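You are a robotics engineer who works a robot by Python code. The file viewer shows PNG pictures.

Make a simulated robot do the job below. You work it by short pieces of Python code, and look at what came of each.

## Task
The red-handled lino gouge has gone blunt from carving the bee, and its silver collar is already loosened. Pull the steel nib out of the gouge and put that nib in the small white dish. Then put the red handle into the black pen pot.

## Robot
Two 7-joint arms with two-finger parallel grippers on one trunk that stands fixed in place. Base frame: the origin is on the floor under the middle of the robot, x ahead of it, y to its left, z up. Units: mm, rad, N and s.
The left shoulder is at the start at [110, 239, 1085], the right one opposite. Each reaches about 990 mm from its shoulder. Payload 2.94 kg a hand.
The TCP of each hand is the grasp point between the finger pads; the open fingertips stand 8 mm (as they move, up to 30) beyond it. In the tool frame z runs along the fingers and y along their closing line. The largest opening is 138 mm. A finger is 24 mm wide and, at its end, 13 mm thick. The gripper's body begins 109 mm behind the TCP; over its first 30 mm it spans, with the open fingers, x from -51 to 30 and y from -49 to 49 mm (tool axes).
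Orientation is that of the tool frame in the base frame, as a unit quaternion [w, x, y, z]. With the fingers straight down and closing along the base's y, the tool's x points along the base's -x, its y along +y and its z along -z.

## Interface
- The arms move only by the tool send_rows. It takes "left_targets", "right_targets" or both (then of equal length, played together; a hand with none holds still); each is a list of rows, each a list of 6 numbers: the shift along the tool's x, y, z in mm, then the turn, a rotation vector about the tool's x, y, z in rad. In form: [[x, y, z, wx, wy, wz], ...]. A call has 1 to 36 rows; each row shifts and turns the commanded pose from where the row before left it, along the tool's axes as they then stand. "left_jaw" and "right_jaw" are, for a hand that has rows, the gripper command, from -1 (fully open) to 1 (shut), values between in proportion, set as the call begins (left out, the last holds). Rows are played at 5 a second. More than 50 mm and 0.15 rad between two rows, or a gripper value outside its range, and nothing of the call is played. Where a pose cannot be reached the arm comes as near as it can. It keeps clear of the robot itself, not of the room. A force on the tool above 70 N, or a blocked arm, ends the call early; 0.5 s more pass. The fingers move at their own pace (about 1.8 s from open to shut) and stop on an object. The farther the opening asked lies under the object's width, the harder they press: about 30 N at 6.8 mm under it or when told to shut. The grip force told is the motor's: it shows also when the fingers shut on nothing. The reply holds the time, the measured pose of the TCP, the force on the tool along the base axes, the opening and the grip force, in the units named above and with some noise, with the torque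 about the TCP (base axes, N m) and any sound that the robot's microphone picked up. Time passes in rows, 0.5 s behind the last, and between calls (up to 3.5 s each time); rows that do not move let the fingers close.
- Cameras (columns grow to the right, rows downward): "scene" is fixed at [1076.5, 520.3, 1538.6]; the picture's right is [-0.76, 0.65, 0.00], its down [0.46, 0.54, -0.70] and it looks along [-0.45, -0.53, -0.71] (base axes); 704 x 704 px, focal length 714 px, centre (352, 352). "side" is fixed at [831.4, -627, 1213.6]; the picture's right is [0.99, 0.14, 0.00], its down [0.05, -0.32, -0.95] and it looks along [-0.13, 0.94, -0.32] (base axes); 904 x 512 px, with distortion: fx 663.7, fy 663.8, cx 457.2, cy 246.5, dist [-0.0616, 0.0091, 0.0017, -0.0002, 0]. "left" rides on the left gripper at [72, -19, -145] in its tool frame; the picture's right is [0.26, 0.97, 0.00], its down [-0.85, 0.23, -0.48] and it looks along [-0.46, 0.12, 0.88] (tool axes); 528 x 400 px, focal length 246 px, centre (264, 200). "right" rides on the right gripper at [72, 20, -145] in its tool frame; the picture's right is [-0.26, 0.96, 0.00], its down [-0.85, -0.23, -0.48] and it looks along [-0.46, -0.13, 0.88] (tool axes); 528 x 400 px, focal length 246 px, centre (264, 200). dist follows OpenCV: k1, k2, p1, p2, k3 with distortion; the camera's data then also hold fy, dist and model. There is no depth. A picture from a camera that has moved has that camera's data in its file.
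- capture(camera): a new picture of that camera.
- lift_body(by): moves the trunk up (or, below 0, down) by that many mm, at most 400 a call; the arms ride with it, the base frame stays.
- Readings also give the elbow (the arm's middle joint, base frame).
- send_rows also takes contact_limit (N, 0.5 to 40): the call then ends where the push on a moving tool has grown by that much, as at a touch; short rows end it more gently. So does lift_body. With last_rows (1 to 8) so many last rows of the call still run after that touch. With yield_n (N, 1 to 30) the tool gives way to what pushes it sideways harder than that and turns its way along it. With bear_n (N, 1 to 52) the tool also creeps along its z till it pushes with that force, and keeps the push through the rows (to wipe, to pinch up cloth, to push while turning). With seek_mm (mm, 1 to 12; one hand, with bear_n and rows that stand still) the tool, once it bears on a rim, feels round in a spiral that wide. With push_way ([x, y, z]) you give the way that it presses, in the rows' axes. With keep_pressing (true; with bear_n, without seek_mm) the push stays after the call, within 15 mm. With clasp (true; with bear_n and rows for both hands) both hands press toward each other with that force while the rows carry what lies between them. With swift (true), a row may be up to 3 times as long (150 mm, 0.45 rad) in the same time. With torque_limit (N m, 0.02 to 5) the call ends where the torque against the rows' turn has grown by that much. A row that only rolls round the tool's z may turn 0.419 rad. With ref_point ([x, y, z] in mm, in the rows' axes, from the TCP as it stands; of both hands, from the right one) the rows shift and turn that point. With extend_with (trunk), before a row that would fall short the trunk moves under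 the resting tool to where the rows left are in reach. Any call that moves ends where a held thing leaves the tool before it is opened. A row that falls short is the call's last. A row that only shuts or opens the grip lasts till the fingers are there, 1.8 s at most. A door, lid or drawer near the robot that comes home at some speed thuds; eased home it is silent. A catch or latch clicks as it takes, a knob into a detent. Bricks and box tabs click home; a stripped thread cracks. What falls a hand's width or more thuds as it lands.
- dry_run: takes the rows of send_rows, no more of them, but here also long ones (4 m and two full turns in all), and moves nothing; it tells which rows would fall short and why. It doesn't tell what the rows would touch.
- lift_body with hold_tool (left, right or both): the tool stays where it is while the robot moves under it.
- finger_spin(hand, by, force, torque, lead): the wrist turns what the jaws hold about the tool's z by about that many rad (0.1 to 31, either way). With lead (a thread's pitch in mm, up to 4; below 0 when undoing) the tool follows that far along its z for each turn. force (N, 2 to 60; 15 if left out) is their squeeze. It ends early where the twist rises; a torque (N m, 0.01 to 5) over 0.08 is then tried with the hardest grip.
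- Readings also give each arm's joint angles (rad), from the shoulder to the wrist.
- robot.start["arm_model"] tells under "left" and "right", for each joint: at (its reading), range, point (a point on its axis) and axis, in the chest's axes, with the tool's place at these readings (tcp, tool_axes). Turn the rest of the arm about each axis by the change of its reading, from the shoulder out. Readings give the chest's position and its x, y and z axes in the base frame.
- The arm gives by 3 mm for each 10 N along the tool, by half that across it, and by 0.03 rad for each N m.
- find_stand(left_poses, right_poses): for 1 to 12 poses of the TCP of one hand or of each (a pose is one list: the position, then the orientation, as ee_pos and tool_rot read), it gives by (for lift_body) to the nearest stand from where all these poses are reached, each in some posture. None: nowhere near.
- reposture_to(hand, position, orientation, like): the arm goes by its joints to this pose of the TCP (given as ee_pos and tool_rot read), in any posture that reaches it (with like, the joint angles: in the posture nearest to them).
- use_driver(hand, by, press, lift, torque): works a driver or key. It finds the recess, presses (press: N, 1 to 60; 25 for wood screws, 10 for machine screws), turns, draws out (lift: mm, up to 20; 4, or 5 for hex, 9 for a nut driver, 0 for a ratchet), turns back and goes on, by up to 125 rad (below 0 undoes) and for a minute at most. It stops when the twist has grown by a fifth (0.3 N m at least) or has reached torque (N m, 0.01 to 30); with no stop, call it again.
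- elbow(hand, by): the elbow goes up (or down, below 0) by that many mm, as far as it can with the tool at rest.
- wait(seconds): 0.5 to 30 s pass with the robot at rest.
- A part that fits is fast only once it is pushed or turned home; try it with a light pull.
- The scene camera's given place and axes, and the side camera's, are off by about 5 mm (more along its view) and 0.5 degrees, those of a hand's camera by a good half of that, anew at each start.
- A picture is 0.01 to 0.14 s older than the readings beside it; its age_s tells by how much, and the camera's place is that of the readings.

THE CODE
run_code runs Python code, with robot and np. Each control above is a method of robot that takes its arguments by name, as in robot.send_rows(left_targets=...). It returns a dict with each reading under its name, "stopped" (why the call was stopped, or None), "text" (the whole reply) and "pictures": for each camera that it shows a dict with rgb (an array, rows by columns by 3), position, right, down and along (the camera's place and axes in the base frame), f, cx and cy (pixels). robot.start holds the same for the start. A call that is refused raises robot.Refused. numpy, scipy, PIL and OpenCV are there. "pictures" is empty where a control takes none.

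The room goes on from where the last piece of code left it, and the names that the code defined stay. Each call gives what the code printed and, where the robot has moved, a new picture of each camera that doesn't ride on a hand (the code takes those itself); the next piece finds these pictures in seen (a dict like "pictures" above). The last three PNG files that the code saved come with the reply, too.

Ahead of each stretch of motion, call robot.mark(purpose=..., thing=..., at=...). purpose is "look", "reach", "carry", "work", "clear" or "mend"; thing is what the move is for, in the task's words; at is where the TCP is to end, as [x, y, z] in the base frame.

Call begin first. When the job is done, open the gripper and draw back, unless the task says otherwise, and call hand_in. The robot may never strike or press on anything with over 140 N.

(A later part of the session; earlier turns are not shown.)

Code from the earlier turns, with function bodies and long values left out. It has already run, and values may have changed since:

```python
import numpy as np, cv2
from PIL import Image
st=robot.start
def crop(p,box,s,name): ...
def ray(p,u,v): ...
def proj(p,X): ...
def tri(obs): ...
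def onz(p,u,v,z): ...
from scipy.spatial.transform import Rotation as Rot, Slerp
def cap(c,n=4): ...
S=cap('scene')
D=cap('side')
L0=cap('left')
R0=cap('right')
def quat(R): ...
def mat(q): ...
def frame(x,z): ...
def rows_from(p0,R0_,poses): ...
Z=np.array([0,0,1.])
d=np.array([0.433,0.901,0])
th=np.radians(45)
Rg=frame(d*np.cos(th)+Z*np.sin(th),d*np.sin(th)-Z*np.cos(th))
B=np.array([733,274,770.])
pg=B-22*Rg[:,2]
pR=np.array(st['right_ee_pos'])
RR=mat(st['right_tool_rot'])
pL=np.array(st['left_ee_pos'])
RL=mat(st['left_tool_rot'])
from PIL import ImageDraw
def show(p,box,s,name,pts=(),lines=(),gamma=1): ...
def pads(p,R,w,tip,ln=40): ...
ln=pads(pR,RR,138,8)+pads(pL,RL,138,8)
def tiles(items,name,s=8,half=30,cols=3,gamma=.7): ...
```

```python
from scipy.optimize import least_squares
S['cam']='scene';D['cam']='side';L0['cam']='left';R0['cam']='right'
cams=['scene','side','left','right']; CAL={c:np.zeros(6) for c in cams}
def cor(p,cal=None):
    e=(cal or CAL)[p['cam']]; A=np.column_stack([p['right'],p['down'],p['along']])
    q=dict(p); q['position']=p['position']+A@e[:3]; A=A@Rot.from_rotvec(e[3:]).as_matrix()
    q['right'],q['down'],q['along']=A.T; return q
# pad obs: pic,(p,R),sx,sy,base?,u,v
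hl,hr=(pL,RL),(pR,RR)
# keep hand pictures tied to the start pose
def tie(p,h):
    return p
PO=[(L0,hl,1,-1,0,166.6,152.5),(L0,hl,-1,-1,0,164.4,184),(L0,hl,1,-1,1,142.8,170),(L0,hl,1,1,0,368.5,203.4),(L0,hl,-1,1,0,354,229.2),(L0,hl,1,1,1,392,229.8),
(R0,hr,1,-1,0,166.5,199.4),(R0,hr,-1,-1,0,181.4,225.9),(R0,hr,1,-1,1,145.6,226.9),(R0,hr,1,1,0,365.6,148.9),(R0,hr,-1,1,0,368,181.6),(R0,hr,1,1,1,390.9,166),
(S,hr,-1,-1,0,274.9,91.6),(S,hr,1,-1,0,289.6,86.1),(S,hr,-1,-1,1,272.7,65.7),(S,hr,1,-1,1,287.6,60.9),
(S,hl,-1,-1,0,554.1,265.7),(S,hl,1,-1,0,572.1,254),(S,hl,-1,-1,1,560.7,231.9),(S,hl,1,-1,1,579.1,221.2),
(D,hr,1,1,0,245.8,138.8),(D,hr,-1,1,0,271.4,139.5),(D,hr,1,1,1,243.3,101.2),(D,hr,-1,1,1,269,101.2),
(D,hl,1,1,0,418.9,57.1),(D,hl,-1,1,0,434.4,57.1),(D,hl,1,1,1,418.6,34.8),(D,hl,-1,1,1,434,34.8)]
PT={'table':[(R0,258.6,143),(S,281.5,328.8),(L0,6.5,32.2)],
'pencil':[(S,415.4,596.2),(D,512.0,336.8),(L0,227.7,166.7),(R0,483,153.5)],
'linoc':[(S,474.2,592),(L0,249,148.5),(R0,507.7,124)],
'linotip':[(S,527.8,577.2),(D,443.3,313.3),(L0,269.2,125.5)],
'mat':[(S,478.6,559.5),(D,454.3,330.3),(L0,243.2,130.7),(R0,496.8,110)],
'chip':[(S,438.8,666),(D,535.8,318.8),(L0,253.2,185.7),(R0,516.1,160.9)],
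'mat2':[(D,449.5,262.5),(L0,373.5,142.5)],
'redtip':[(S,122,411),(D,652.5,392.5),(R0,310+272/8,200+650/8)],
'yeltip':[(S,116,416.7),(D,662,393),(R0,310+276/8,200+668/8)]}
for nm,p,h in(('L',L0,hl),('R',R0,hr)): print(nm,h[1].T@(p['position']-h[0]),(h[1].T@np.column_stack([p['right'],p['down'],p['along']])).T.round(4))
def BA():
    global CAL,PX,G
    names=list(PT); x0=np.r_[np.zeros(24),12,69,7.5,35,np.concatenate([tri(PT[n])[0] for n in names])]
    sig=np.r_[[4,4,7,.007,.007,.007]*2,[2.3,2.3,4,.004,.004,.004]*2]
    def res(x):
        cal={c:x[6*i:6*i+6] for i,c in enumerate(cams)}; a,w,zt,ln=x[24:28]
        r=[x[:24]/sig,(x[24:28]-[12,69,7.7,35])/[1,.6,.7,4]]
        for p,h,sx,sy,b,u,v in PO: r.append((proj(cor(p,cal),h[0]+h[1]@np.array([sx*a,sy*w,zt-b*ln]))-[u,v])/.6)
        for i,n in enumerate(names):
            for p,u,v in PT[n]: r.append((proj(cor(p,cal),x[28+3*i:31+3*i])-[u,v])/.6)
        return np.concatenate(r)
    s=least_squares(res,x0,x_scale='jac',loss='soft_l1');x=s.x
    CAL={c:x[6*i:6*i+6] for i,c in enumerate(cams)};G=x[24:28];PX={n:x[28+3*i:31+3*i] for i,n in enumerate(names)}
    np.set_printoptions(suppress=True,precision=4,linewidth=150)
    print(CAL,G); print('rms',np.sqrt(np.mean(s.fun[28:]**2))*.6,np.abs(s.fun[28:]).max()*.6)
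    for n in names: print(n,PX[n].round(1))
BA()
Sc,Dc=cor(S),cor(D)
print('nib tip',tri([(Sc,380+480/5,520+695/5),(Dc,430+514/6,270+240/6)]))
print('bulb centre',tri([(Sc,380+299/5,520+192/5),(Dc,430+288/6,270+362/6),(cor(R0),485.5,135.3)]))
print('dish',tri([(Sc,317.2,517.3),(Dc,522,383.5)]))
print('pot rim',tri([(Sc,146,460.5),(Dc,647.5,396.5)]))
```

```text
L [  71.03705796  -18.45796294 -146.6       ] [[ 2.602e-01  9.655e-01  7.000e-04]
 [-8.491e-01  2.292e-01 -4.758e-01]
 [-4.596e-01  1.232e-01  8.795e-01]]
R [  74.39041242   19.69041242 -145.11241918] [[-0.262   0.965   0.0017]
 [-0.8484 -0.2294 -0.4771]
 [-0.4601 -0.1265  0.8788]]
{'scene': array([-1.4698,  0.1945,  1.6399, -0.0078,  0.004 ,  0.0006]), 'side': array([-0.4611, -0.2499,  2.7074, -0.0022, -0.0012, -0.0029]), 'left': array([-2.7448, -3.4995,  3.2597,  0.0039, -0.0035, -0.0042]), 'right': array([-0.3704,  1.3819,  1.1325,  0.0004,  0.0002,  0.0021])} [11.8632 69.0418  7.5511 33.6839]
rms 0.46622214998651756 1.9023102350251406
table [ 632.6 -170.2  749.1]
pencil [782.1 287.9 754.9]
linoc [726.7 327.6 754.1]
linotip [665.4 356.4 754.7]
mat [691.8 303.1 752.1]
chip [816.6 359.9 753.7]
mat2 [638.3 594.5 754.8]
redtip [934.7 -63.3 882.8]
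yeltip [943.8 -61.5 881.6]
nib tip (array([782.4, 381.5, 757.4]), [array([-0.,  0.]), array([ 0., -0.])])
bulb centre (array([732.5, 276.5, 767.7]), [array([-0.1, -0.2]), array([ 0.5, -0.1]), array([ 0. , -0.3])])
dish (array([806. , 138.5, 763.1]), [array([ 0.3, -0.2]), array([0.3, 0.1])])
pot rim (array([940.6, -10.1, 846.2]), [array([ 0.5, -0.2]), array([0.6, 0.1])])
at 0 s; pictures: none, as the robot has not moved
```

```python
CMD={'left':(pL.copy(),RL.copy()),'right':(pR.copy(),RR.copy())}
def jaw(w): return float(np.clip(1-2*w/138.,-1,1))
def path(p0,R0_,ctrl,R1,n=None,vmax=42,wmax=.135,rot=(0,1),ease=.5):
    pts=np.array([p0]+list(ctrl),float); rv=Rot.from_matrix(R0_.T@R1).as_rotvec()
    def bez(t):
        q=pts.copy()
        while len(q)>1:q=q[:-1]*(1-t)+q[1:]*t
        return q[0]
    ts=np.linspace(0,1,300);C=np.array([bez(t) for t in ts]);Ls=np.r_[0,np.cumsum(np.linalg.norm(np.diff(C,axis=0),axis=1))]+ts*1e-6
    for m in([n] if n else range(1,37)):
        out=[]
        for i in range(1,m+1):
            t=i/m; s=(1-ease)*t+ease*(3*t*t-2*t**3); k=np.clip((s-rot[0])/(rot[1]-rot[0]),0,1)
            out.append((bez(np.interp(s*Ls[-1],Ls,ts)),R0_@Rot.from_rotvec(rv*k).as_matrix()))
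        rw=np.array(rows_from(p0,R0_,out))
        if np.linalg.norm(rw[:,:3],axis=1).max()<=vmax and np.linalg.norm(rw[:,3:],axis=1).max()<=wmax: break
    return out
def send(left=None,right=None,dry=False,**kw):
    global last
    a={}
    for h,ps in(('left',left),('right',right)):
        if ps: a[h+'_targets']=rows_from(*CMD[h],ps)
    if dry: return robot.dry_run(**a)['text']
    last=robot.send_rows(**a,**kw)
    for h,ps in(('left',left),('right',right)):
        if ps:
            CMD[h]=(np.array(ps[-1][0],float),ps[-1][1]) if not last['stopped'] else (np.array(last[h+'_ee_pos']),mat(last[h+'_tool_rot']))
            print(h,'err',(np.array(last[h+'_ee_pos'])-ps[-1][0]).round(1),Rot.from_matrix(ps[-1][1].T@mat(last[h+'_tool_rot'])).as_rotvec().round(3))
    print(last['text']); return last
_cap=cap
def cap(c,n=4):
    p=_cap(c,n);p['cam']=c;return p
d=np.array([.429,.903,0]);d/=np.linalg.norm(d);th=np.radians(42)
Rg=frame(d*np.cos(th)+Z*np.sin(th),d*np.sin(th)-Z*np.cos(th))
B=np.array([732.5,276.5,767.]);pg=B+3*d-22*Rg[:,2]
pre=pg-55*Rg[:,2]+10*Z
ps=path(*CMD['right'],[pre-110*Rg[:,2]+30*Z,pre],Rg,rot=(0,.95))
t=send(right=ps,dry=True);print(len(ps),t,pre)
if 'every row' in t:
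    robot.mark(purpose='reach',thing='red handle of the lino gouge',at=[float(a) for a in pg])
    send(right=ps,right_jaw=jaw(56))
    R1=cap('right');h1=CMD['right']
    show(cor(R1),(130,60,400,290),4,'a.png',pts=[B,[782.4,381.5,757.4]]+[PX[n] for n in('pencil','linoc','linotip','mat','chip')],lines=pads(*h1,last['right_width'],28,33.7))
```

```text
21 every row is in reach [711.6779 232.6716 834.2222]
right err [ 1.1  2.6 -0.9] [-0.001 -0.    -0.001]
clock: 4.8
left_ee_pos: [632.0, 341.7, 1165.4]
left_tool_rot: [0.0, -0.001, 1.0, 0.0]
left_wrist_force: [0.4, 0.3, -0.3]
left_ft_torque: [-0.01, -0.01, -0.01]
left_width: 138.2
left_gripper_force: 0.1
left_joint angles: [2.152, 1.269, -1.306, 1.422, 2.011, -2.009, 0.731]
left_elbow: [340.5, 479.3, 1263.9]
right_ee_pos: [712.8, 235.3, 833.3]
right_tool_rot: [-0.191, 0.789, 0.499, 0.303]
right_wrist_force: [-0.3, -0.6, 0.0]
right_ft_torque: [0.03, 0.01, -0.01]
right_width: 55.6
right_gripper_force: 0.1
right_joint angles: [1.754, 0.408, -1.503, 1.084, -1.328, 0.656, -0.173]
right_elbow: [488.5, -227.1, 1078.5]
right joints allow a turn about the tool's z of: [5.061, -2.793]
trunk travel left (down, up): [-231.0, 503.0]
chest position: [66.8, 1.1, 1061.1]
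chest axes: [[0.983, -0.0001, -0.1837], [0.0, 1.0, -0.0001], [0.1837, 0.0001, 0.983]]
at 5 s; pictures: scene, side, a.png
```

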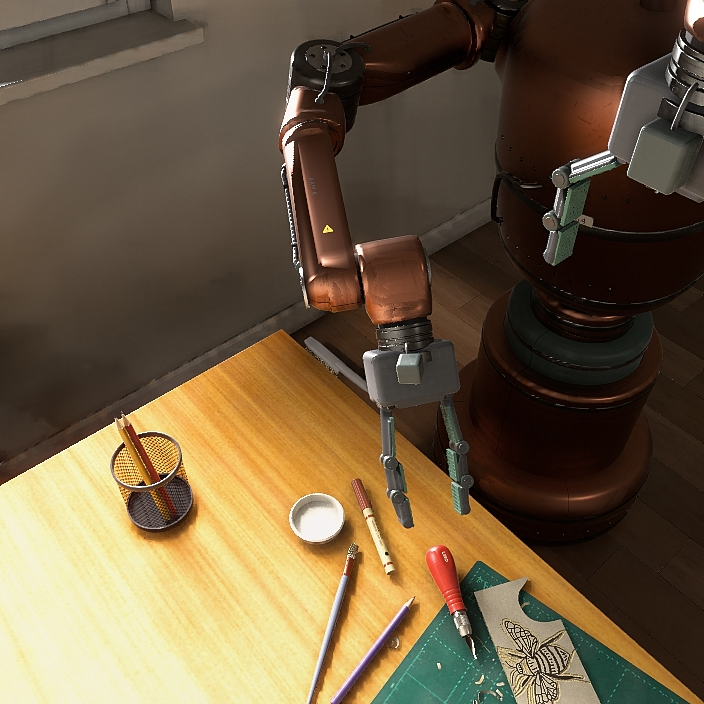

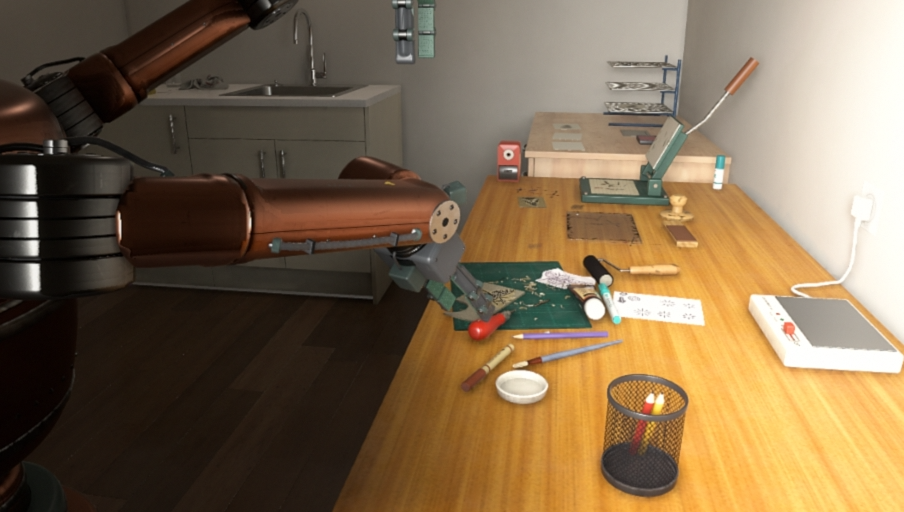

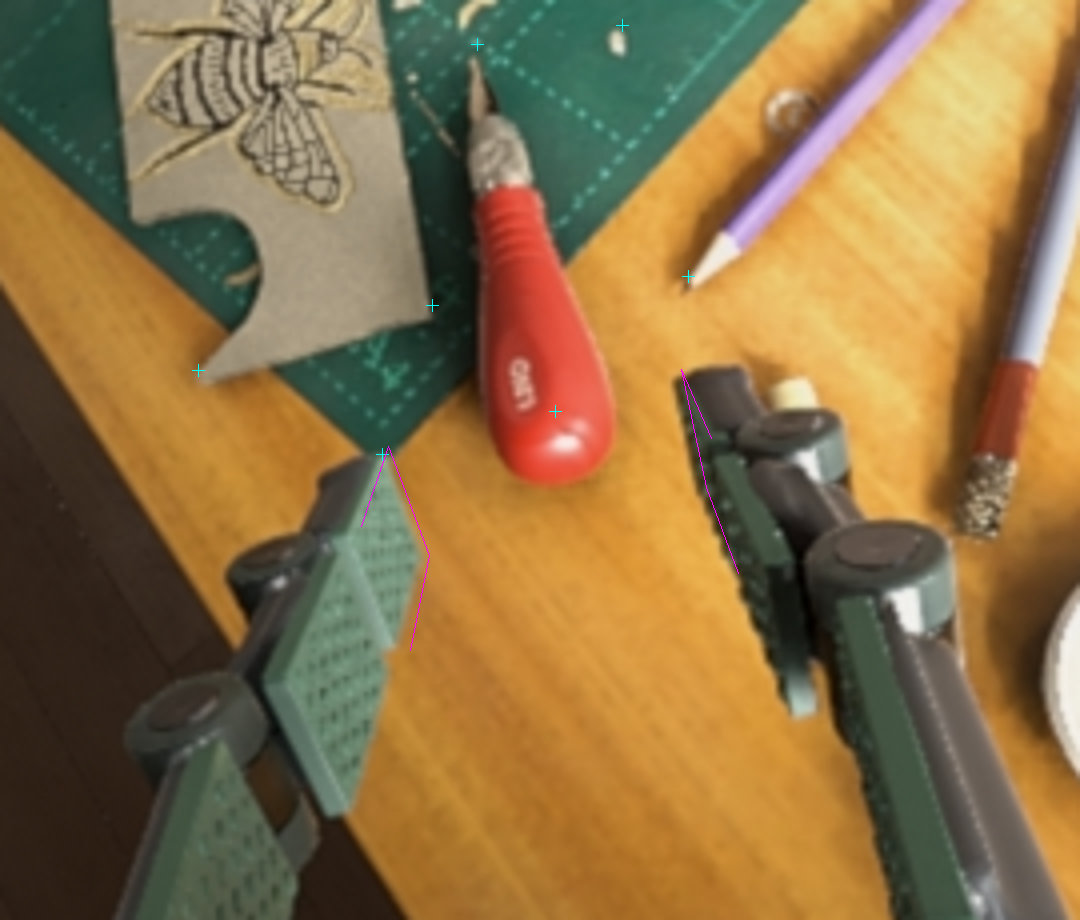

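```python
def meas(h): return (np.array(last[h+'_ee_pos']),mat(last[h+'_tool_rot']))
h1=meas('right')
for nm,p,h in(('R0',R0,hr),('R1',R1,h1)): print(nm,h[1].T@(p['position']-h[0]),(h[1].T@np.column_stack([p['right'],p['down'],p['along']])).T.round(4))
L1=cap('left');S1=cap('scene');D1=cap('side');hl1=meas('left')
print(hl1[1].T@(L1['position']-hl1[0]),L1['position'],L0['position'])
tiles([(R1,228,195),(R1,305,160),(R1,252,90),(R1,208,148),(S1,402,510),(S1,460,495)],'a.png')
show(cor(L1),(140,60,300,220),6,'b.png',lines=pads(*h1,55.6,28,33.7))
```

```text
R0 [  74.3904   19.6904 -145.1124] [[-0.262   0.965   0.0017]
 [-0.8484 -0.2294 -0.4771]
 [-0.4601 -0.1265  0.8788]]
R1 [  71.354    17.4926 -146.4347] [[-0.2626  0.9649 -0.0005]
 [-0.8478 -0.2311 -0.4773]
 [-0.4607 -0.1248  0.8787]]
[  71.0371  -18.458  -146.5   ] [ 561.   323.1 1311.9] [ 561.   323.  1312.1]
at 5 s; pictures: a.png, b.png
```

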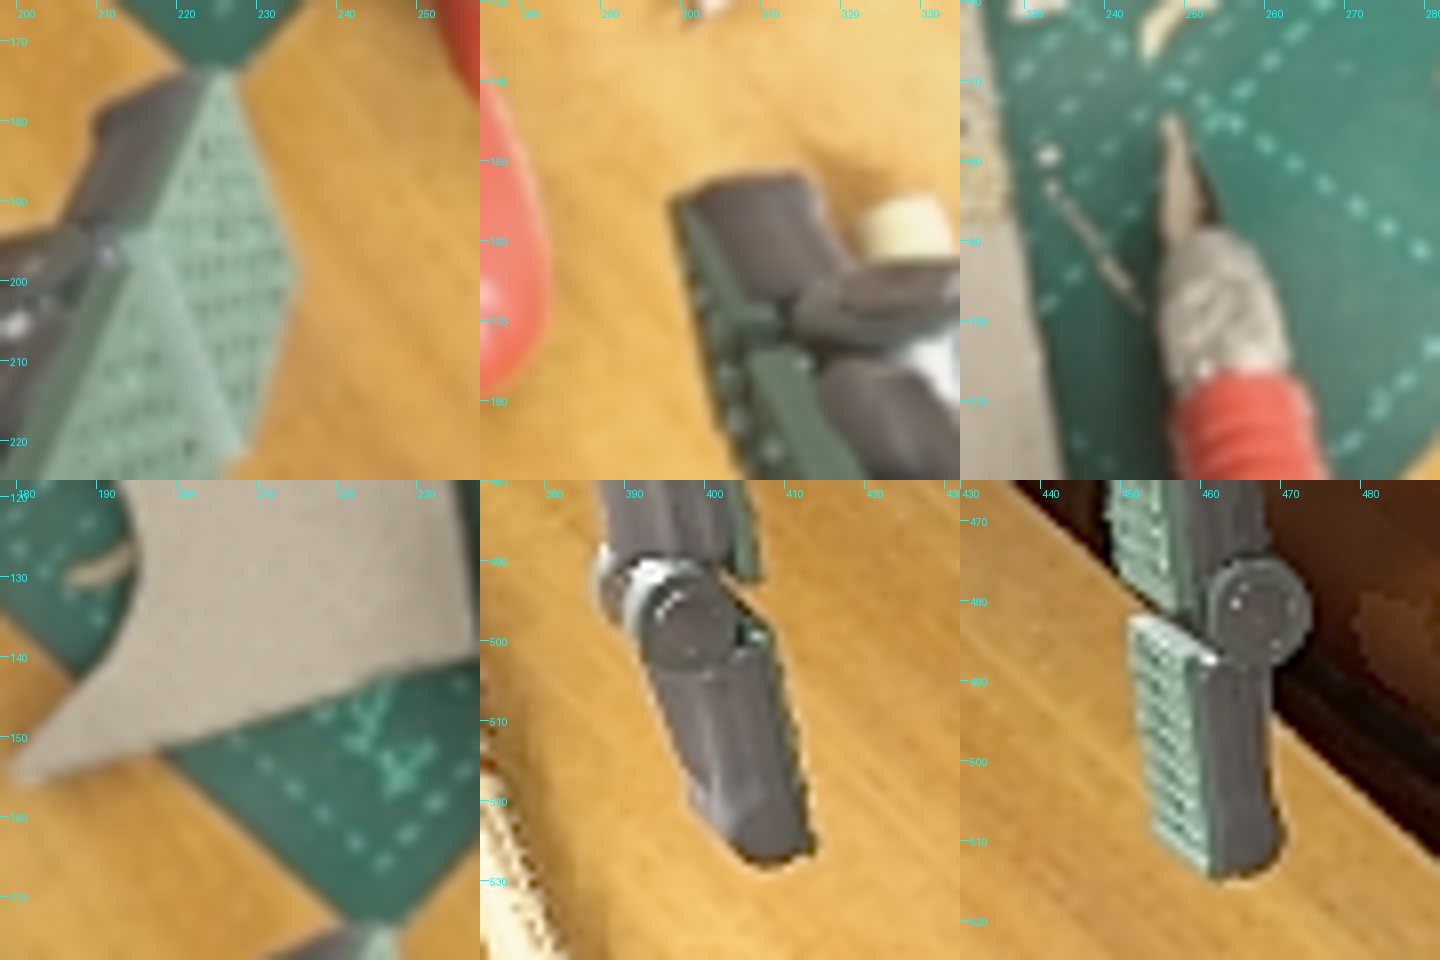

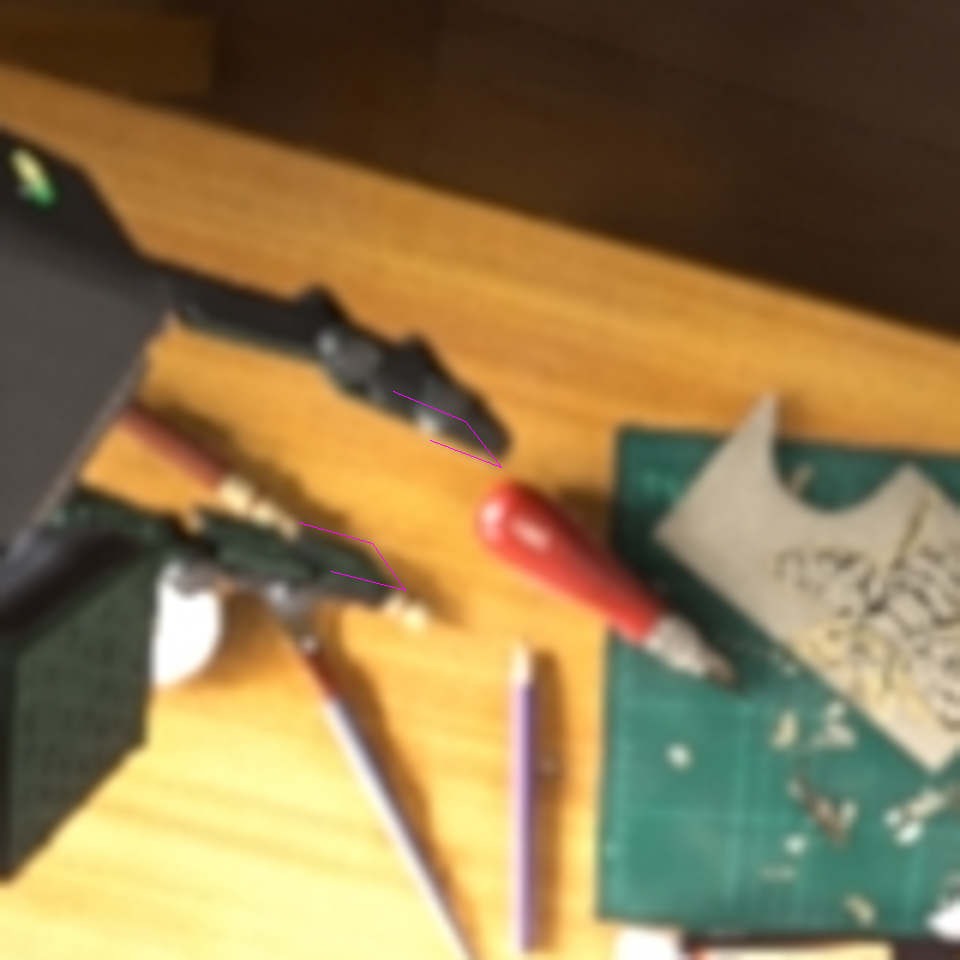

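```python
def orth(A):
    U,_,V=np.linalg.svd(np.array(A,float).T);return U@V
MNT={'left':(np.array([72,-19,-145.]),orth([[.26,.9655,0],[-.849,.229,-.476],[-.46,.123,.8795]])),'right':(np.array([72,20,-145.]),orth([[-.262,.965,0],[-.848,-.23,-.477],[-.46,-.126,.879]]))}
def tie(p,h):
    t,A=MNT[p['cam']];p['position']=h[0]+h[1]@t;p['right'],p['down'],p['along']=(h[1]@A).T;p['hand']=h;return p
def cap(c,n=4):
    p=_cap(c,n);p['cam']=c
    return tie(p,meas(c)) if c in MNT else p
tie(L0,hl);tie(R0,hr);tie(R1,h1);tie(L1,hl1)
PT['pencil'].append((R1,130+683/4,60+293/4));PT['linoc'].append((R1,130+430/4,60+319/4));PT['linotip'].append((R1,179,154.6))
PT['mat'].append((R1,224.8,175.5));PT['chip'].append((R1,130+617/4,60+42/4))
PT['nibtip']=[(S,476.2,659.2),(D,430+514/6,270+240/6),(R1,248,73.8)]
PT['f1']=[(R1,226.2,173.6),(S1,460.6,514.3)]
PT['f2']=[(R1,235.7,199.3),(S1,453.7,508.8)]
PT['f3']=[(R1,298.2,155),(S1,414,526.8)]
BA()
for n in('f1','f2','f3'):print(n,h1[1].T@(PX[n]-h1[0]))
Sc,Dc,Rc=cor(S),cor(D),cor(R1)
B2,e=tri([(Sc,380+299/5,520+192/5),(Dc,430+288/6,270+362/6),(Rc,130+549/4,60+418/4)]);print(B2,e)
print(onz(Rc,130+482/4,60+415/4,767),onz(Rc,130+615/4,60+405/4,767))
show(Rc,(130,60,400,290),4,'a.png',pts=[B2]+[PX[n] for n in('pencil','linoc','linotip','mat','chip','nibtip')],lines=pads(*h1,55.6,28,33.7))
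```

```text
{'scene': array([-2.4852,  0.0833,  0.2099, -0.008 ,  0.0054, -0.    ]), 'side': array([-0.3283, -0.5401,  2.3369, -0.0021, -0.0012, -0.003 ]), 'left': array([-2.6915, -1.6595,  1.8936,  0.0039, -0.0024, -0.004 ]), 'right': array([-1.2517, -0.2266, -0.6361,  0.0007, -0.0007,  0.0011])} [11.8771 69.1134  7.1918 33.7442]
rms 0.44715425895604405 1.893623746864023
table [ 632.5 -170.   748.8]
pencil [781.9 288.4 754.5]
linoc [726.7 328.1 753.8]
linotip [665.6 357.4 755. ]
mat [692.1 304.1 752.3]
chip [816.5 360.6 753.2]
mat2 [638.3 595.4 754.9]
redtip [935.  -63.  882.9]
yeltip [944.1 -61.1 881.7]
nibtip [782.5 382.8 757.6]
f1 [699.7 271.1 821.9]
f2 [692.5 255.7 807.1]
f3 [750.  248.  820.1]
f1 [ 12.27   -27.1961  26.3515]
f2 [-10.2524 -27.0763  25.9709]
f3 [11.4933 28.2033 28.1985]
[732.6 277.8 767.7] [array([0.3, 0.1]), array([ 0.6, -0.2]), array([-0.1,  0.9])]
[721.  290.3 767. ] [747.5 270.9 767. ]
at 5 s; pictures: a.png
```

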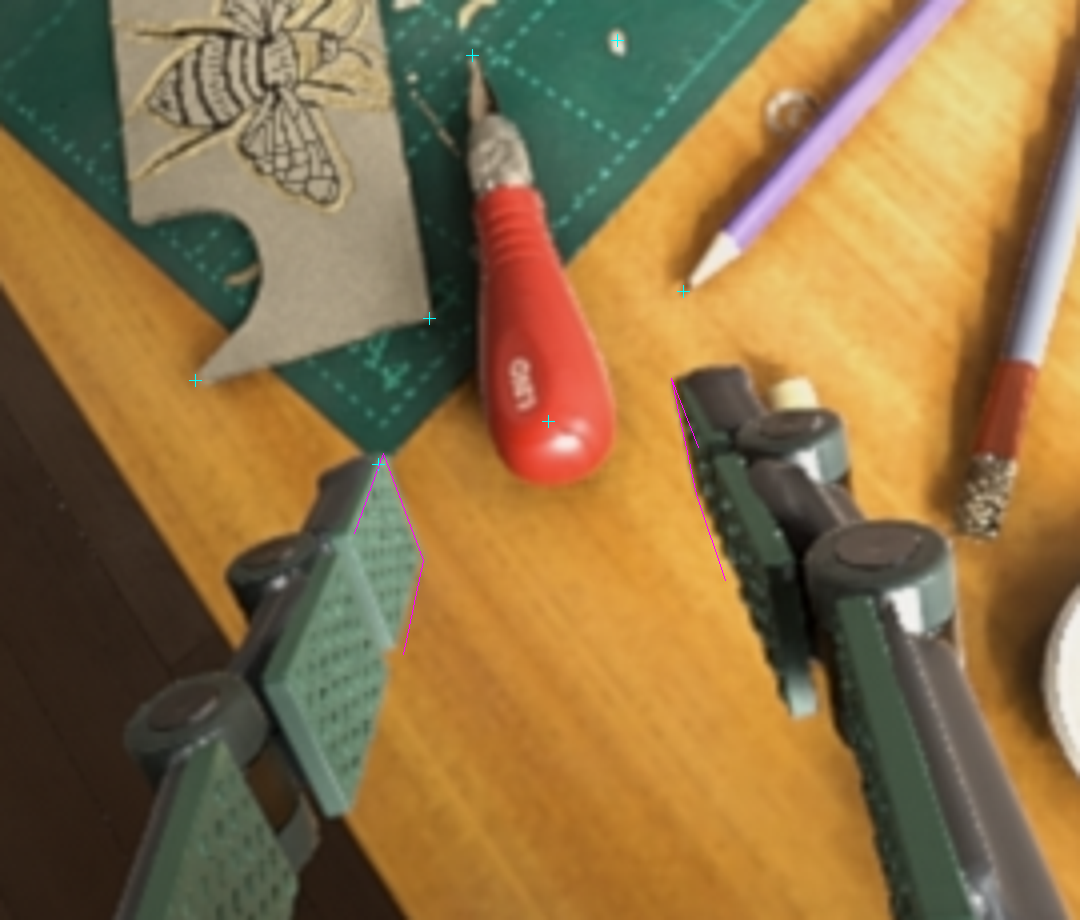

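```python
CMD['right']=(meas('right')[0],Rg)
Gp=np.array([732.6,277.8,766.7])+3*d; pg=Gp-21.5*Rg[:,2]
robot.mark(purpose='reach',thing='red handle of the lino gouge',at=[float(a) for a in pg])
send(right=path(*CMD['right'],[pg],Rg,n=6),contact_limit=6)
if not last['stopped']:
    R2=cap('right',1)
    send(right=[CMD['right']],right_jaw=1)
R3=cap('right');h3=meas('right')
show(cor(R3),(130,20,400,250),4,'a.png',pts=[B2,PX['nibtip']],lines=pads(*h3,last['right_width'],29.3,33.7))
```

```text
right err [-1.8 -2.4 -0.3] [-0.001 -0.    -0.001]
clock: 7.9
left_ee_pos: [632.0, 341.9, 1165.2]
left_tool_rot: [0.0, -0.001, 1.0, 0.0]
left_wrist_force: [-0.4, -0.6, 0.0]
left_ft_torque: [-0.04, -0.02, 0.03]
left_width: 138.2
left_gripper_force: 0.0
left_joint angles: [2.152, 1.269, -1.306, 1.422, 2.011, -2.009, 0.731]
left_elbow: [340.5, 479.3, 1263.9]
right_ee_pos: [725.9, 265.1, 782.4]
right_tool_rot: [-0.191, 0.789, 0.499, 0.303]
right_wrist_force: [0.0, 0.3, 0.5]
right_ft_torque: [-0.01, 0.01, 0.0]
right_width: 55.6
right_gripper_force: 0.0
right_joint angles: [1.681, 0.265, -1.492, 0.881, -1.307, 0.635, -0.291]
right_elbow: [483.2, -184.8, 1035.4]
right joints allow a turn about the tool's z of: [5.061, -2.618]
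trunk travel left (down, up): [-231.0, 503.0]
chest position: [66.9, 1.2, 1061.0]
chest axes: [[0.983, -0.0001, -0.1837], [0.0, 1.0, -0.0003], [0.1837, 0.0003, 0.983]]
right err [-1.6 -2.5 -0.2] [-0.001 -0.    -0.001]
clock: 8.9
left_ee_pos: [632.0, 342.0, 1165.2]
left_tool_rot: [0.0, -0.001, 1.0, 0.0]
left_wrist_force: [0.0, -0.3, -0.3]
left_mean force: [-0.18, 0.24, 0.1]
left_ft_torque: [-0.02, 0.03, -0.01]
left_width: 138.2
left_gripper_force: 0.1
left_joint angles: [2.152, 1.269, -1.306, 1.422, 2.011, -2.009, 0.731]
left_elbow: [340.5, 479.3, 1263.9]
right_ee_pos: [726.1, 265.0, 782.5]
right_tool_rot: [-0.191, 0.789, 0.499, 0.303]
right_wrist_force: [0.5, 0.3, 2.1]
right_mean force: [0.25, -0.05, 0.37]
right_ft_torque: [0.03, -0.04, 0.03]
right_width: 29.9
right_gripper_force: 29.3
right_joint angles: [1.681, 0.265, -1.491, 0.883, -1.307, 0.634, -0.291]
right_elbow: [483.2, -184.8, 1035.4]
right joints allow a turn about the tool's z of: [5.061, -2.618]
trunk travel left (down, up): [-231.0, 503.0]
chest position: [66.8, 1.3, 1061.0]
chest axes: [[0.983, 0.0, -0.1837], [0.0, 1.0, -0.0003], [0.1837, 0.0003, 0.983]]
at 9 s; pictures: scene, side, a.png
```

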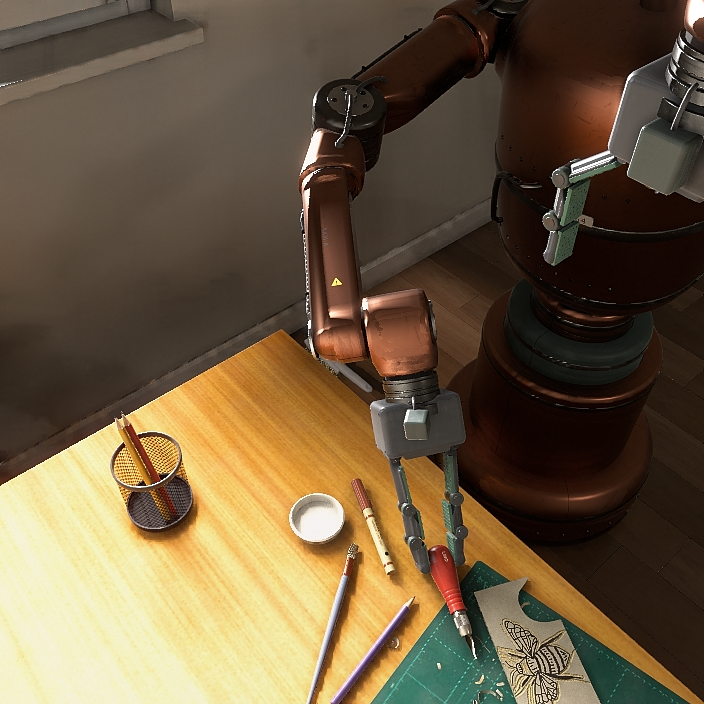

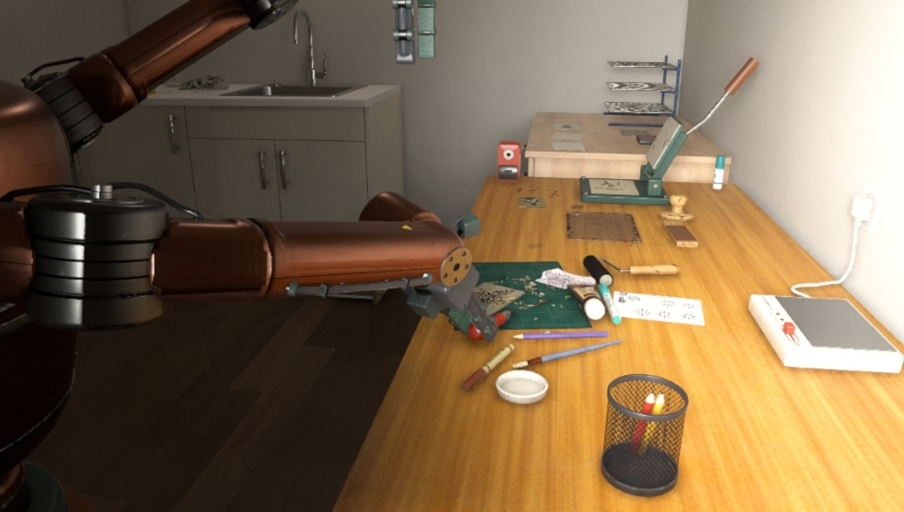

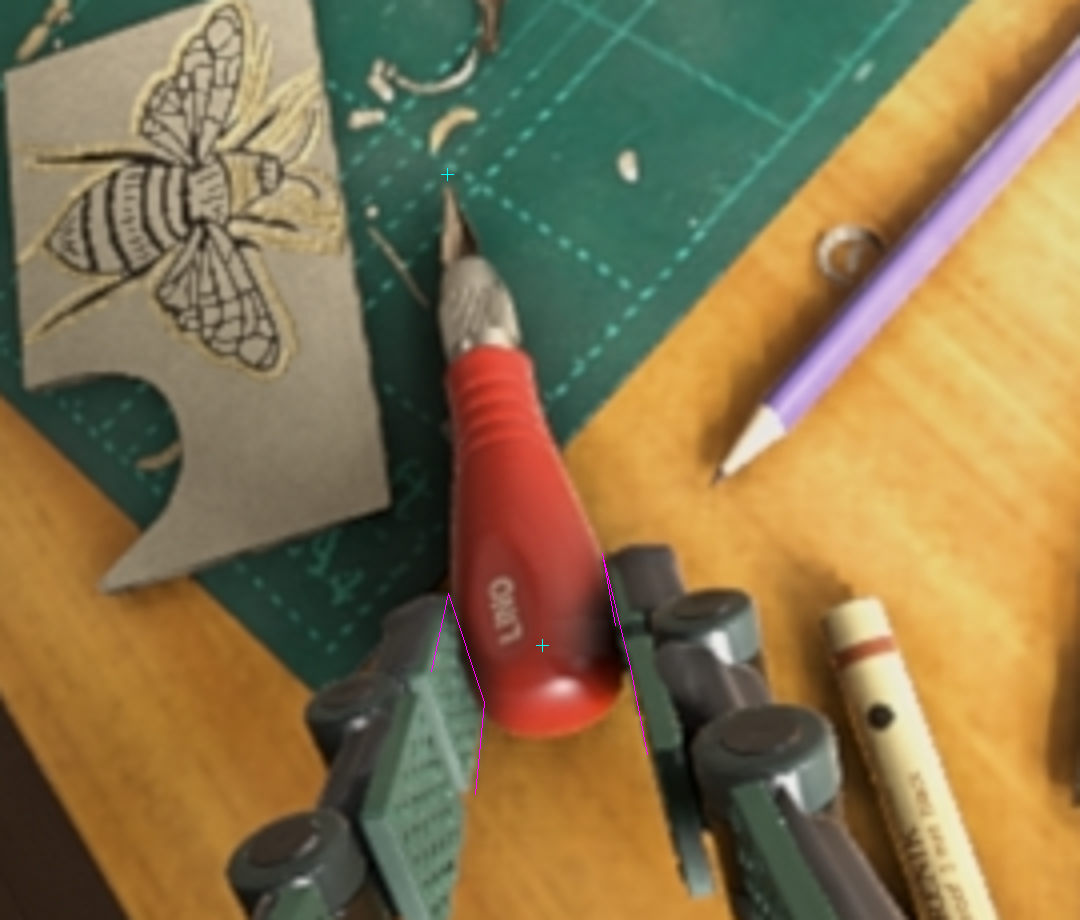

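```python
S3=cap('scene',8);R3=cap('right',8);L3=cap('left',8);D3=cap('side',8)
tiles([(S3,470,642),(R3,246,82),(L3,258,170),(D3,510,312)],'a.png',s=14,half=20,cols=2,gamma=.6)
Rc=cor(R3);Sc=cor(S3)
lab,e=tri([(Sc,380+326/5,520+184/5),(Rc,130+503/4,20+612/4)]);print(lab,e)
lat=np.array([d[1],-d[0],0]);print((lab-B2)@d,(lab-B2)@lat,lab[2]-766)
```

```text
[730.7 283.5 777.9] [array([ 0.3, -0. ]), array([ 0.5, -0. ])]
4.3331917916365885 -4.162144747229855 11.899999999999977
at 9 s; pictures: a.png
```

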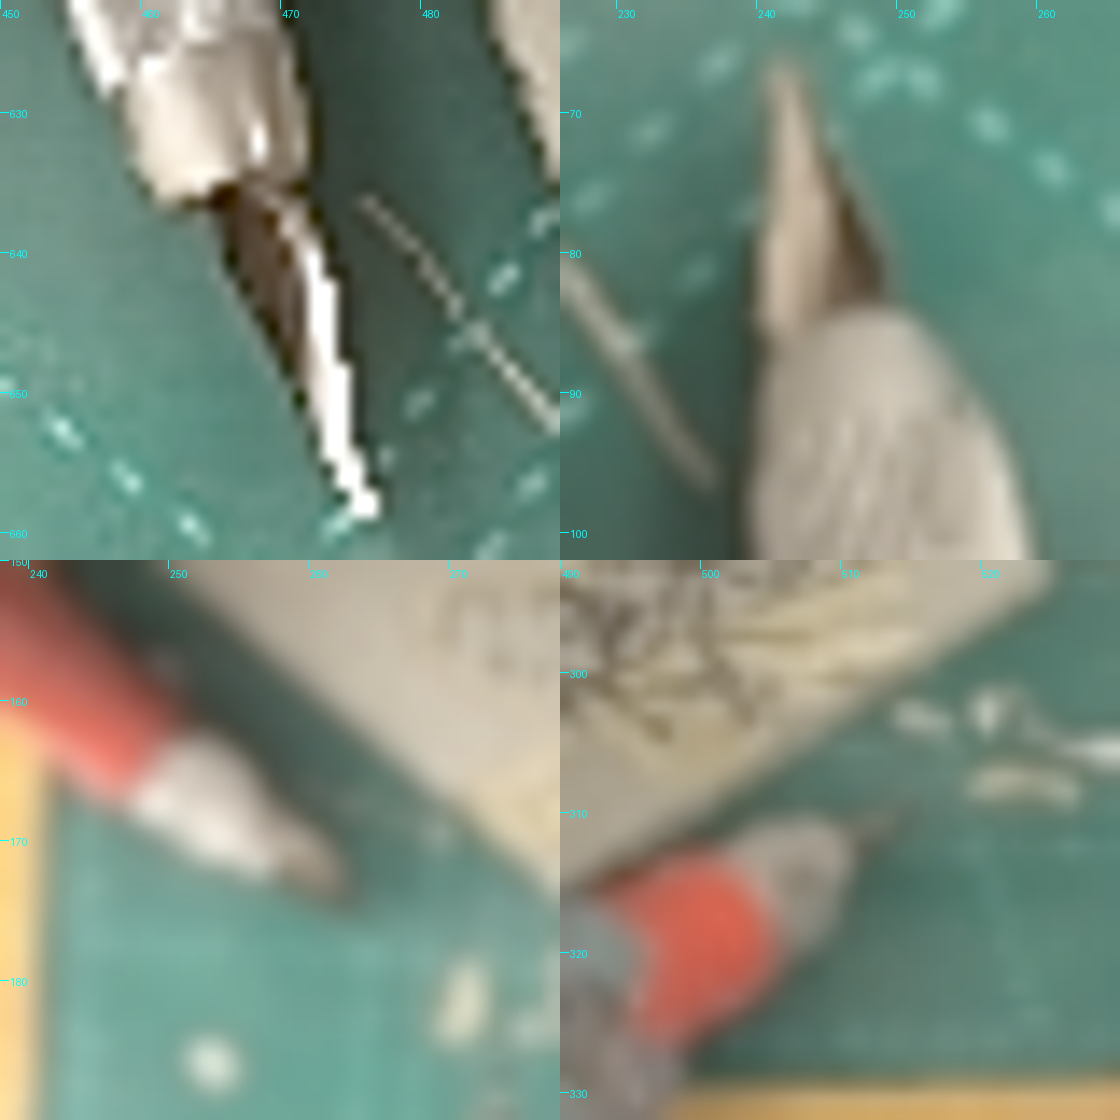

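```python
CMD['right']=(pg-np.array([1.1,2.6,-.9]),Rg)
B3=np.array([732.6,277.6,766.5]); tip3=np.array([782.3,382.3,757.6])
Bt=h3[1].T@(B3-h3[0]); Tt=h3[1].T@(tip3-h3[0]); print(Bt,Tt)
Rw=Rot.from_rotvec(d*np.radians(10)).as_matrix()@Rot.from_rotvec(lat*np.radians(4)).as_matrix()@Rg
Bw=np.array([738,195,840.]); pw=Bw-Rw@Bt; tipw=pw+Rw@Tt; print(pw,tipw)
Rn=frame(-d,-Z); pn=tipw-11*d+22*Z; pren=pn+40*Z
pl=path(*CMD['left'],[pren+130*Z,pren],Rn,n=14,rot=(0,.9))
pr=path(*CMD['right'],[CMD['right'][0]+70*Z,pw],Rw,n=14,rot=(.1,1))
t=send(pl,pr,dry=True);print(t)
if 'every row' in t:
    robot.mark(purpose='reach',thing='steel nib of the gouge',at=[float(a) for a in pn])
    send(pl,pr,left_jaw=jaw(28))
    L4=cap('left',6);R4=cap('right',6);S4=cap('scene',6);D4=cap('side',6)
    h4=meas('right');hl4=meas('left');pts=[h4[0]+h4[1]@Bt,h4[0]+h4[1]@Tt];ln=pads(*h4,30,29.3,33.7)+pads(*hl4,last['left_width'],29.3,33.7)
    show(cor(L4),(150,40,380,260),4,'a.png',pts=pts,lines=ln,gamma=.8)
    show(cor(R4),(150,0,380,220),4,'b.png',pts=pts,lines=ln,gamma=.8)
```

```text
[-0.1687  0.4513 21.3724] [ 80.0331   0.4295 105.5095]
[733.3993 180.2947 854.8188] [787.7413 300.0555 839.261 ]
every row is in reach
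left err [ 0.3  1.8 -1.6] [ 0.003 -0.001  0.   ]
right err [ 0.7 -0.2 -0.6] [-0.     0.005  0.001]
clock: 12.4
left_ee_pos: [783.3, 291.9, 899.7]
left_tool_rot: [0.001, -0.534, 0.845, -0.001]
left_wrist_force: [-0.3, 0.3, -0.6]
left_ft_torque: [-0.02, 0.03, -0.01]
left_width: 27.9
left_gripper_force: 0.0
left_joint angles: [1.897, 0.929, -1.632, 1.143, 1.916, -1.484, 1.695]
left_elbow: [439.9, 393.8, 1175.2]
right_ee_pos: [734.1, 180.1, 854.2]
right_tool_rot: [-0.277, 0.793, 0.46, 0.288]
right_wrist_force: [0.5, -0.2, -1.1]
right_ft_torque: [0.01, 0.0, 0.0]
right_width: 29.9
right_gripper_force: 30.2
right_joint angles: [1.621, 0.525, -1.358, 1.082, -1.127, 0.719, -0.396]
right_elbow: [483.2, -284.7, 1043.8]
left joints allow a turn about the tool's z of: [4.712, -1.396]
right joints allow a turn about the tool's z of: [4.887, -2.618]
trunk travel left (down, up): [-231.0, 503.0]
chest position: [66.5, 0.2, 1059.0]
chest axes: [[0.9828, 0.0, -0.1846], [0.0, 1.0, -0.0001], [0.1846, 0.0001, 0.9828]]
at 12 s; pictures: scene, side, a.png, b.png
```

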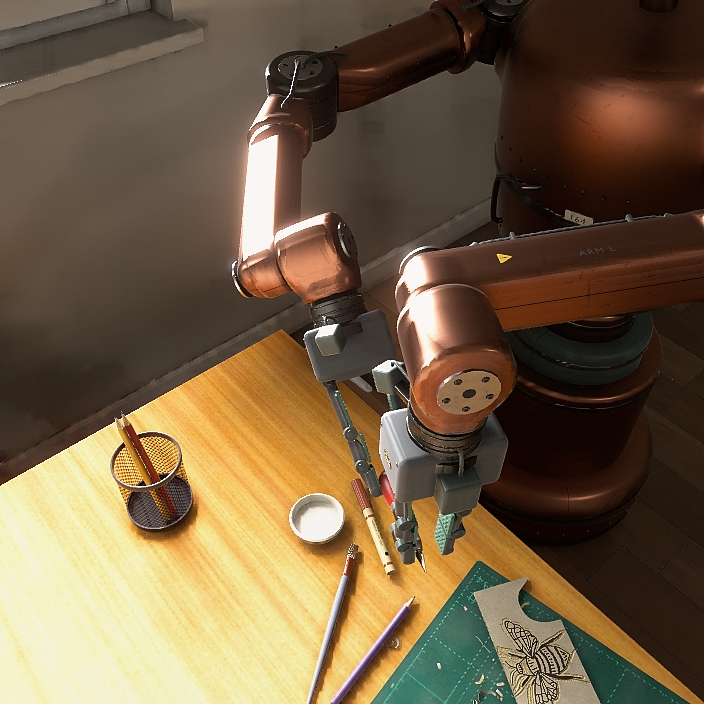

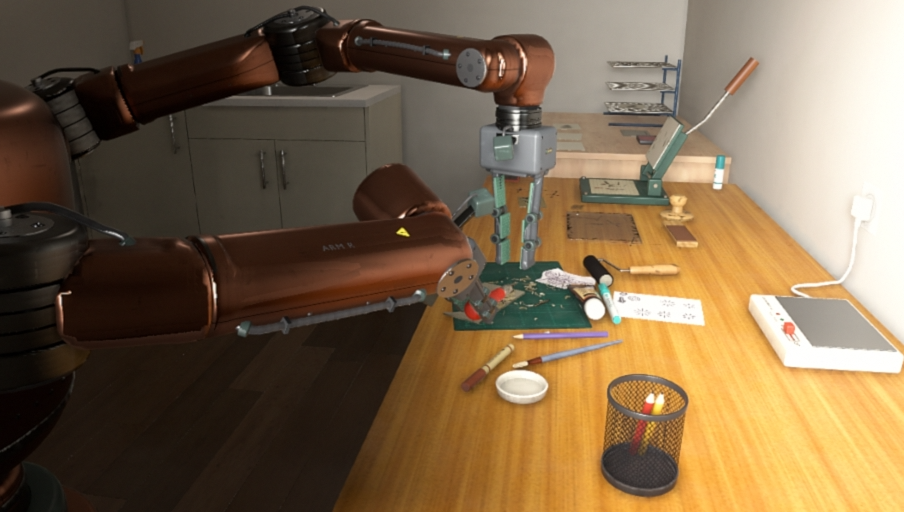

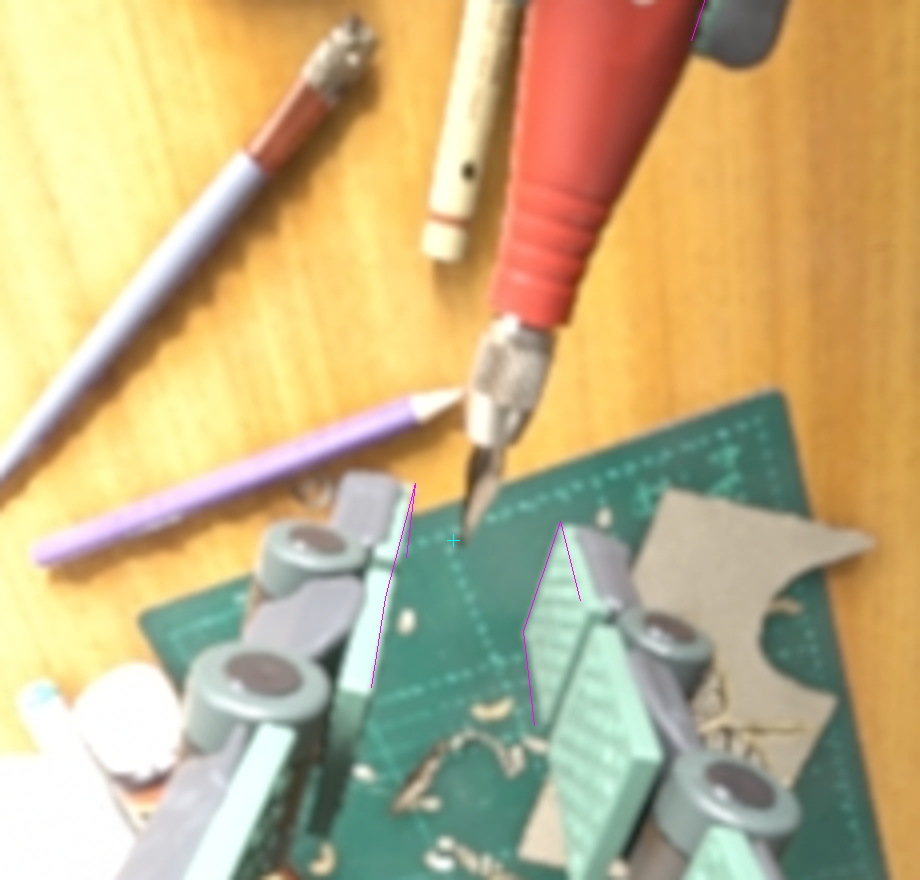

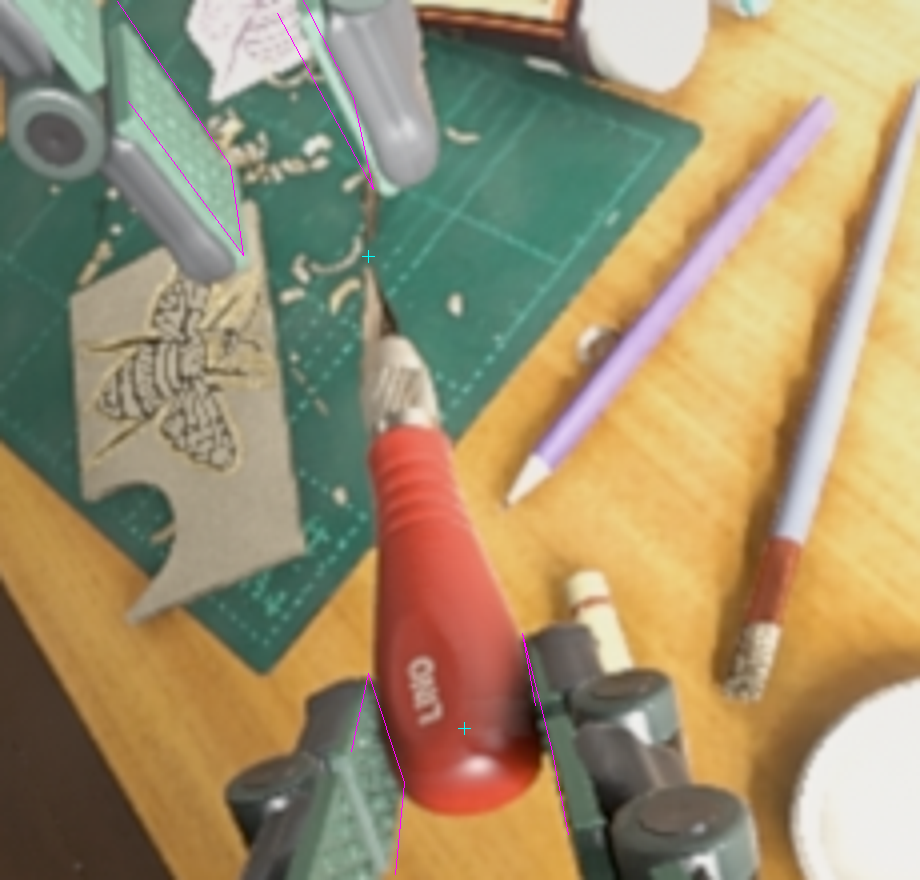

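```python
tiles([(L4,270,160),(R4,245,80),(S4,419,558),(D4,510,290)],'a.png',s=11,half=25,cols=2,gamma=1)
Lc,Rc,Sc,Dc=cor(L4),cor(R4),cor(S4),cor(D4)
for nm,p,u,v in(('pencil',Lc,150+472/4,40+393/4),('linotip',Lc,150+877/4,40+541/4),('chip',Lc,150+406/4,40+621/4),('mat',Lc,150+781/4,40+386/4),('pencil',Rc,150+503/4,507/4),('chip',Rc,150+456/4,303/4),('linoc',Rc,150+304/4,551/4)):
    print(nm,proj(p,PX[nm])-[u,v])
print(tri([(Lc,150+531/4,40+317/4),(Rc,150+410/4,455/4)]))
```

```text
pencil [-0.0259 -0.8305]
linotip [-0.5193  0.2024]
chip [-0.0694  0.4167]
mat [0.4648 0.1391]
pencil [-1.782  -1.2135]
chip [-1.5821 -1.2825]
linoc [-1.9762 -0.8422]
(array([765.4, 256.5, 832.7]), [array([-1., -0.]), array([-0.8,  0.5])])
at 12 s; pictures: a.png
```

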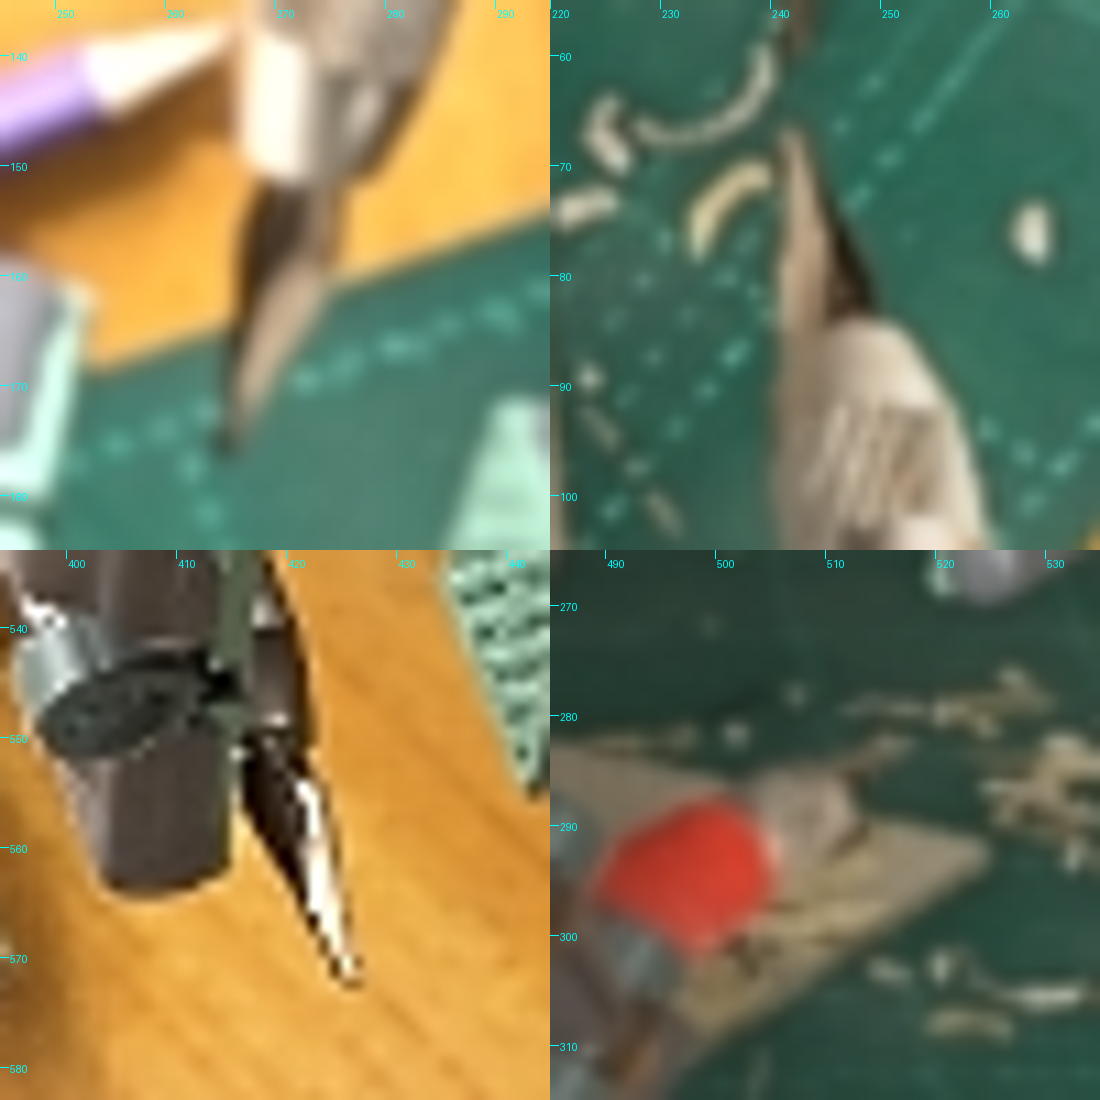

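```python
def refit(p,obs):
    def f(x):
        q=dict(p);q['position']=p['position']+x
        return np.r_[np.concatenate([proj(q,X)-[u,v] for X,u,v in obs])/.5,x/1.5]
    x=least_squares(f,np.zeros(3)).x;q=dict(p);q['position']=p['position']+x;print('shift',x);return q
Rc2=refit(Rc,[(PX['pencil'],150+503/4,507/4),(PX['chip'],150+456/4,303/4),(PX['linoc'],150+304/4,551/4)])
tipn,e=tri([(Lc,265.6,176.6),(Rc2,241.7,66.2),(Sc,426,572.6),(Dc,517.7,282)]);print(tipn,e)
ct,e=tri([(Lc,273,151.8),(Rc2,246.6,83.7),(Sc,418,549.5)]);print('collar top edge',ct,e)
print(tri([(Lc,150+531/4,40+317/4),(Rc2,150+408/4,427/4)]))
for X in(tipn,ct,onz(Lc,271.6,156,tipn[2])): print(X,hl4[1].T@(X-hl4[0]),Rn.T@(X-CMD['left'][0]))
print(onz(Lc,267,155.5,tipn[2])-onz(Lc,276,157.5,tipn[2]))
print(CMD['right'][0]+Rw@Bt)
```

```text
shift [-0.778   1.5773  1.7402]
[787.2 301.8 839.4] [array([-0.3,  0.4]), array([ 0.4, -0.5]), array([ 0.1, -0.2]), array([-0.5,  0.2])]
collar top edge [777.3 278.8 843.4] [array([-0.8, -0.3]), array([-1.1,  0.4]), array([-0.2,  0.2])]
(array([766.5, 253.9, 846. ]), [array([-1.9, -0.1]), array([-1.5,  0.9])])
[787.2 301.8 839.4] [-10.5781   0.8933  60.3044] [-12.3435   1.2375  61.861 ]
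[777.3 278.8 843.4] [14.4423 -0.0482 56.2914] [12.6795  0.31   57.861 ]
[778.5 283.7 839.4] [ 9.504   0.9822 60.2916] [ 7.7386  1.3288 61.861 ]
[ 7.3 -3.1  0. ]
[738. 195. 840.]
at 12 s; pictures: none, as the robot has not moved
```

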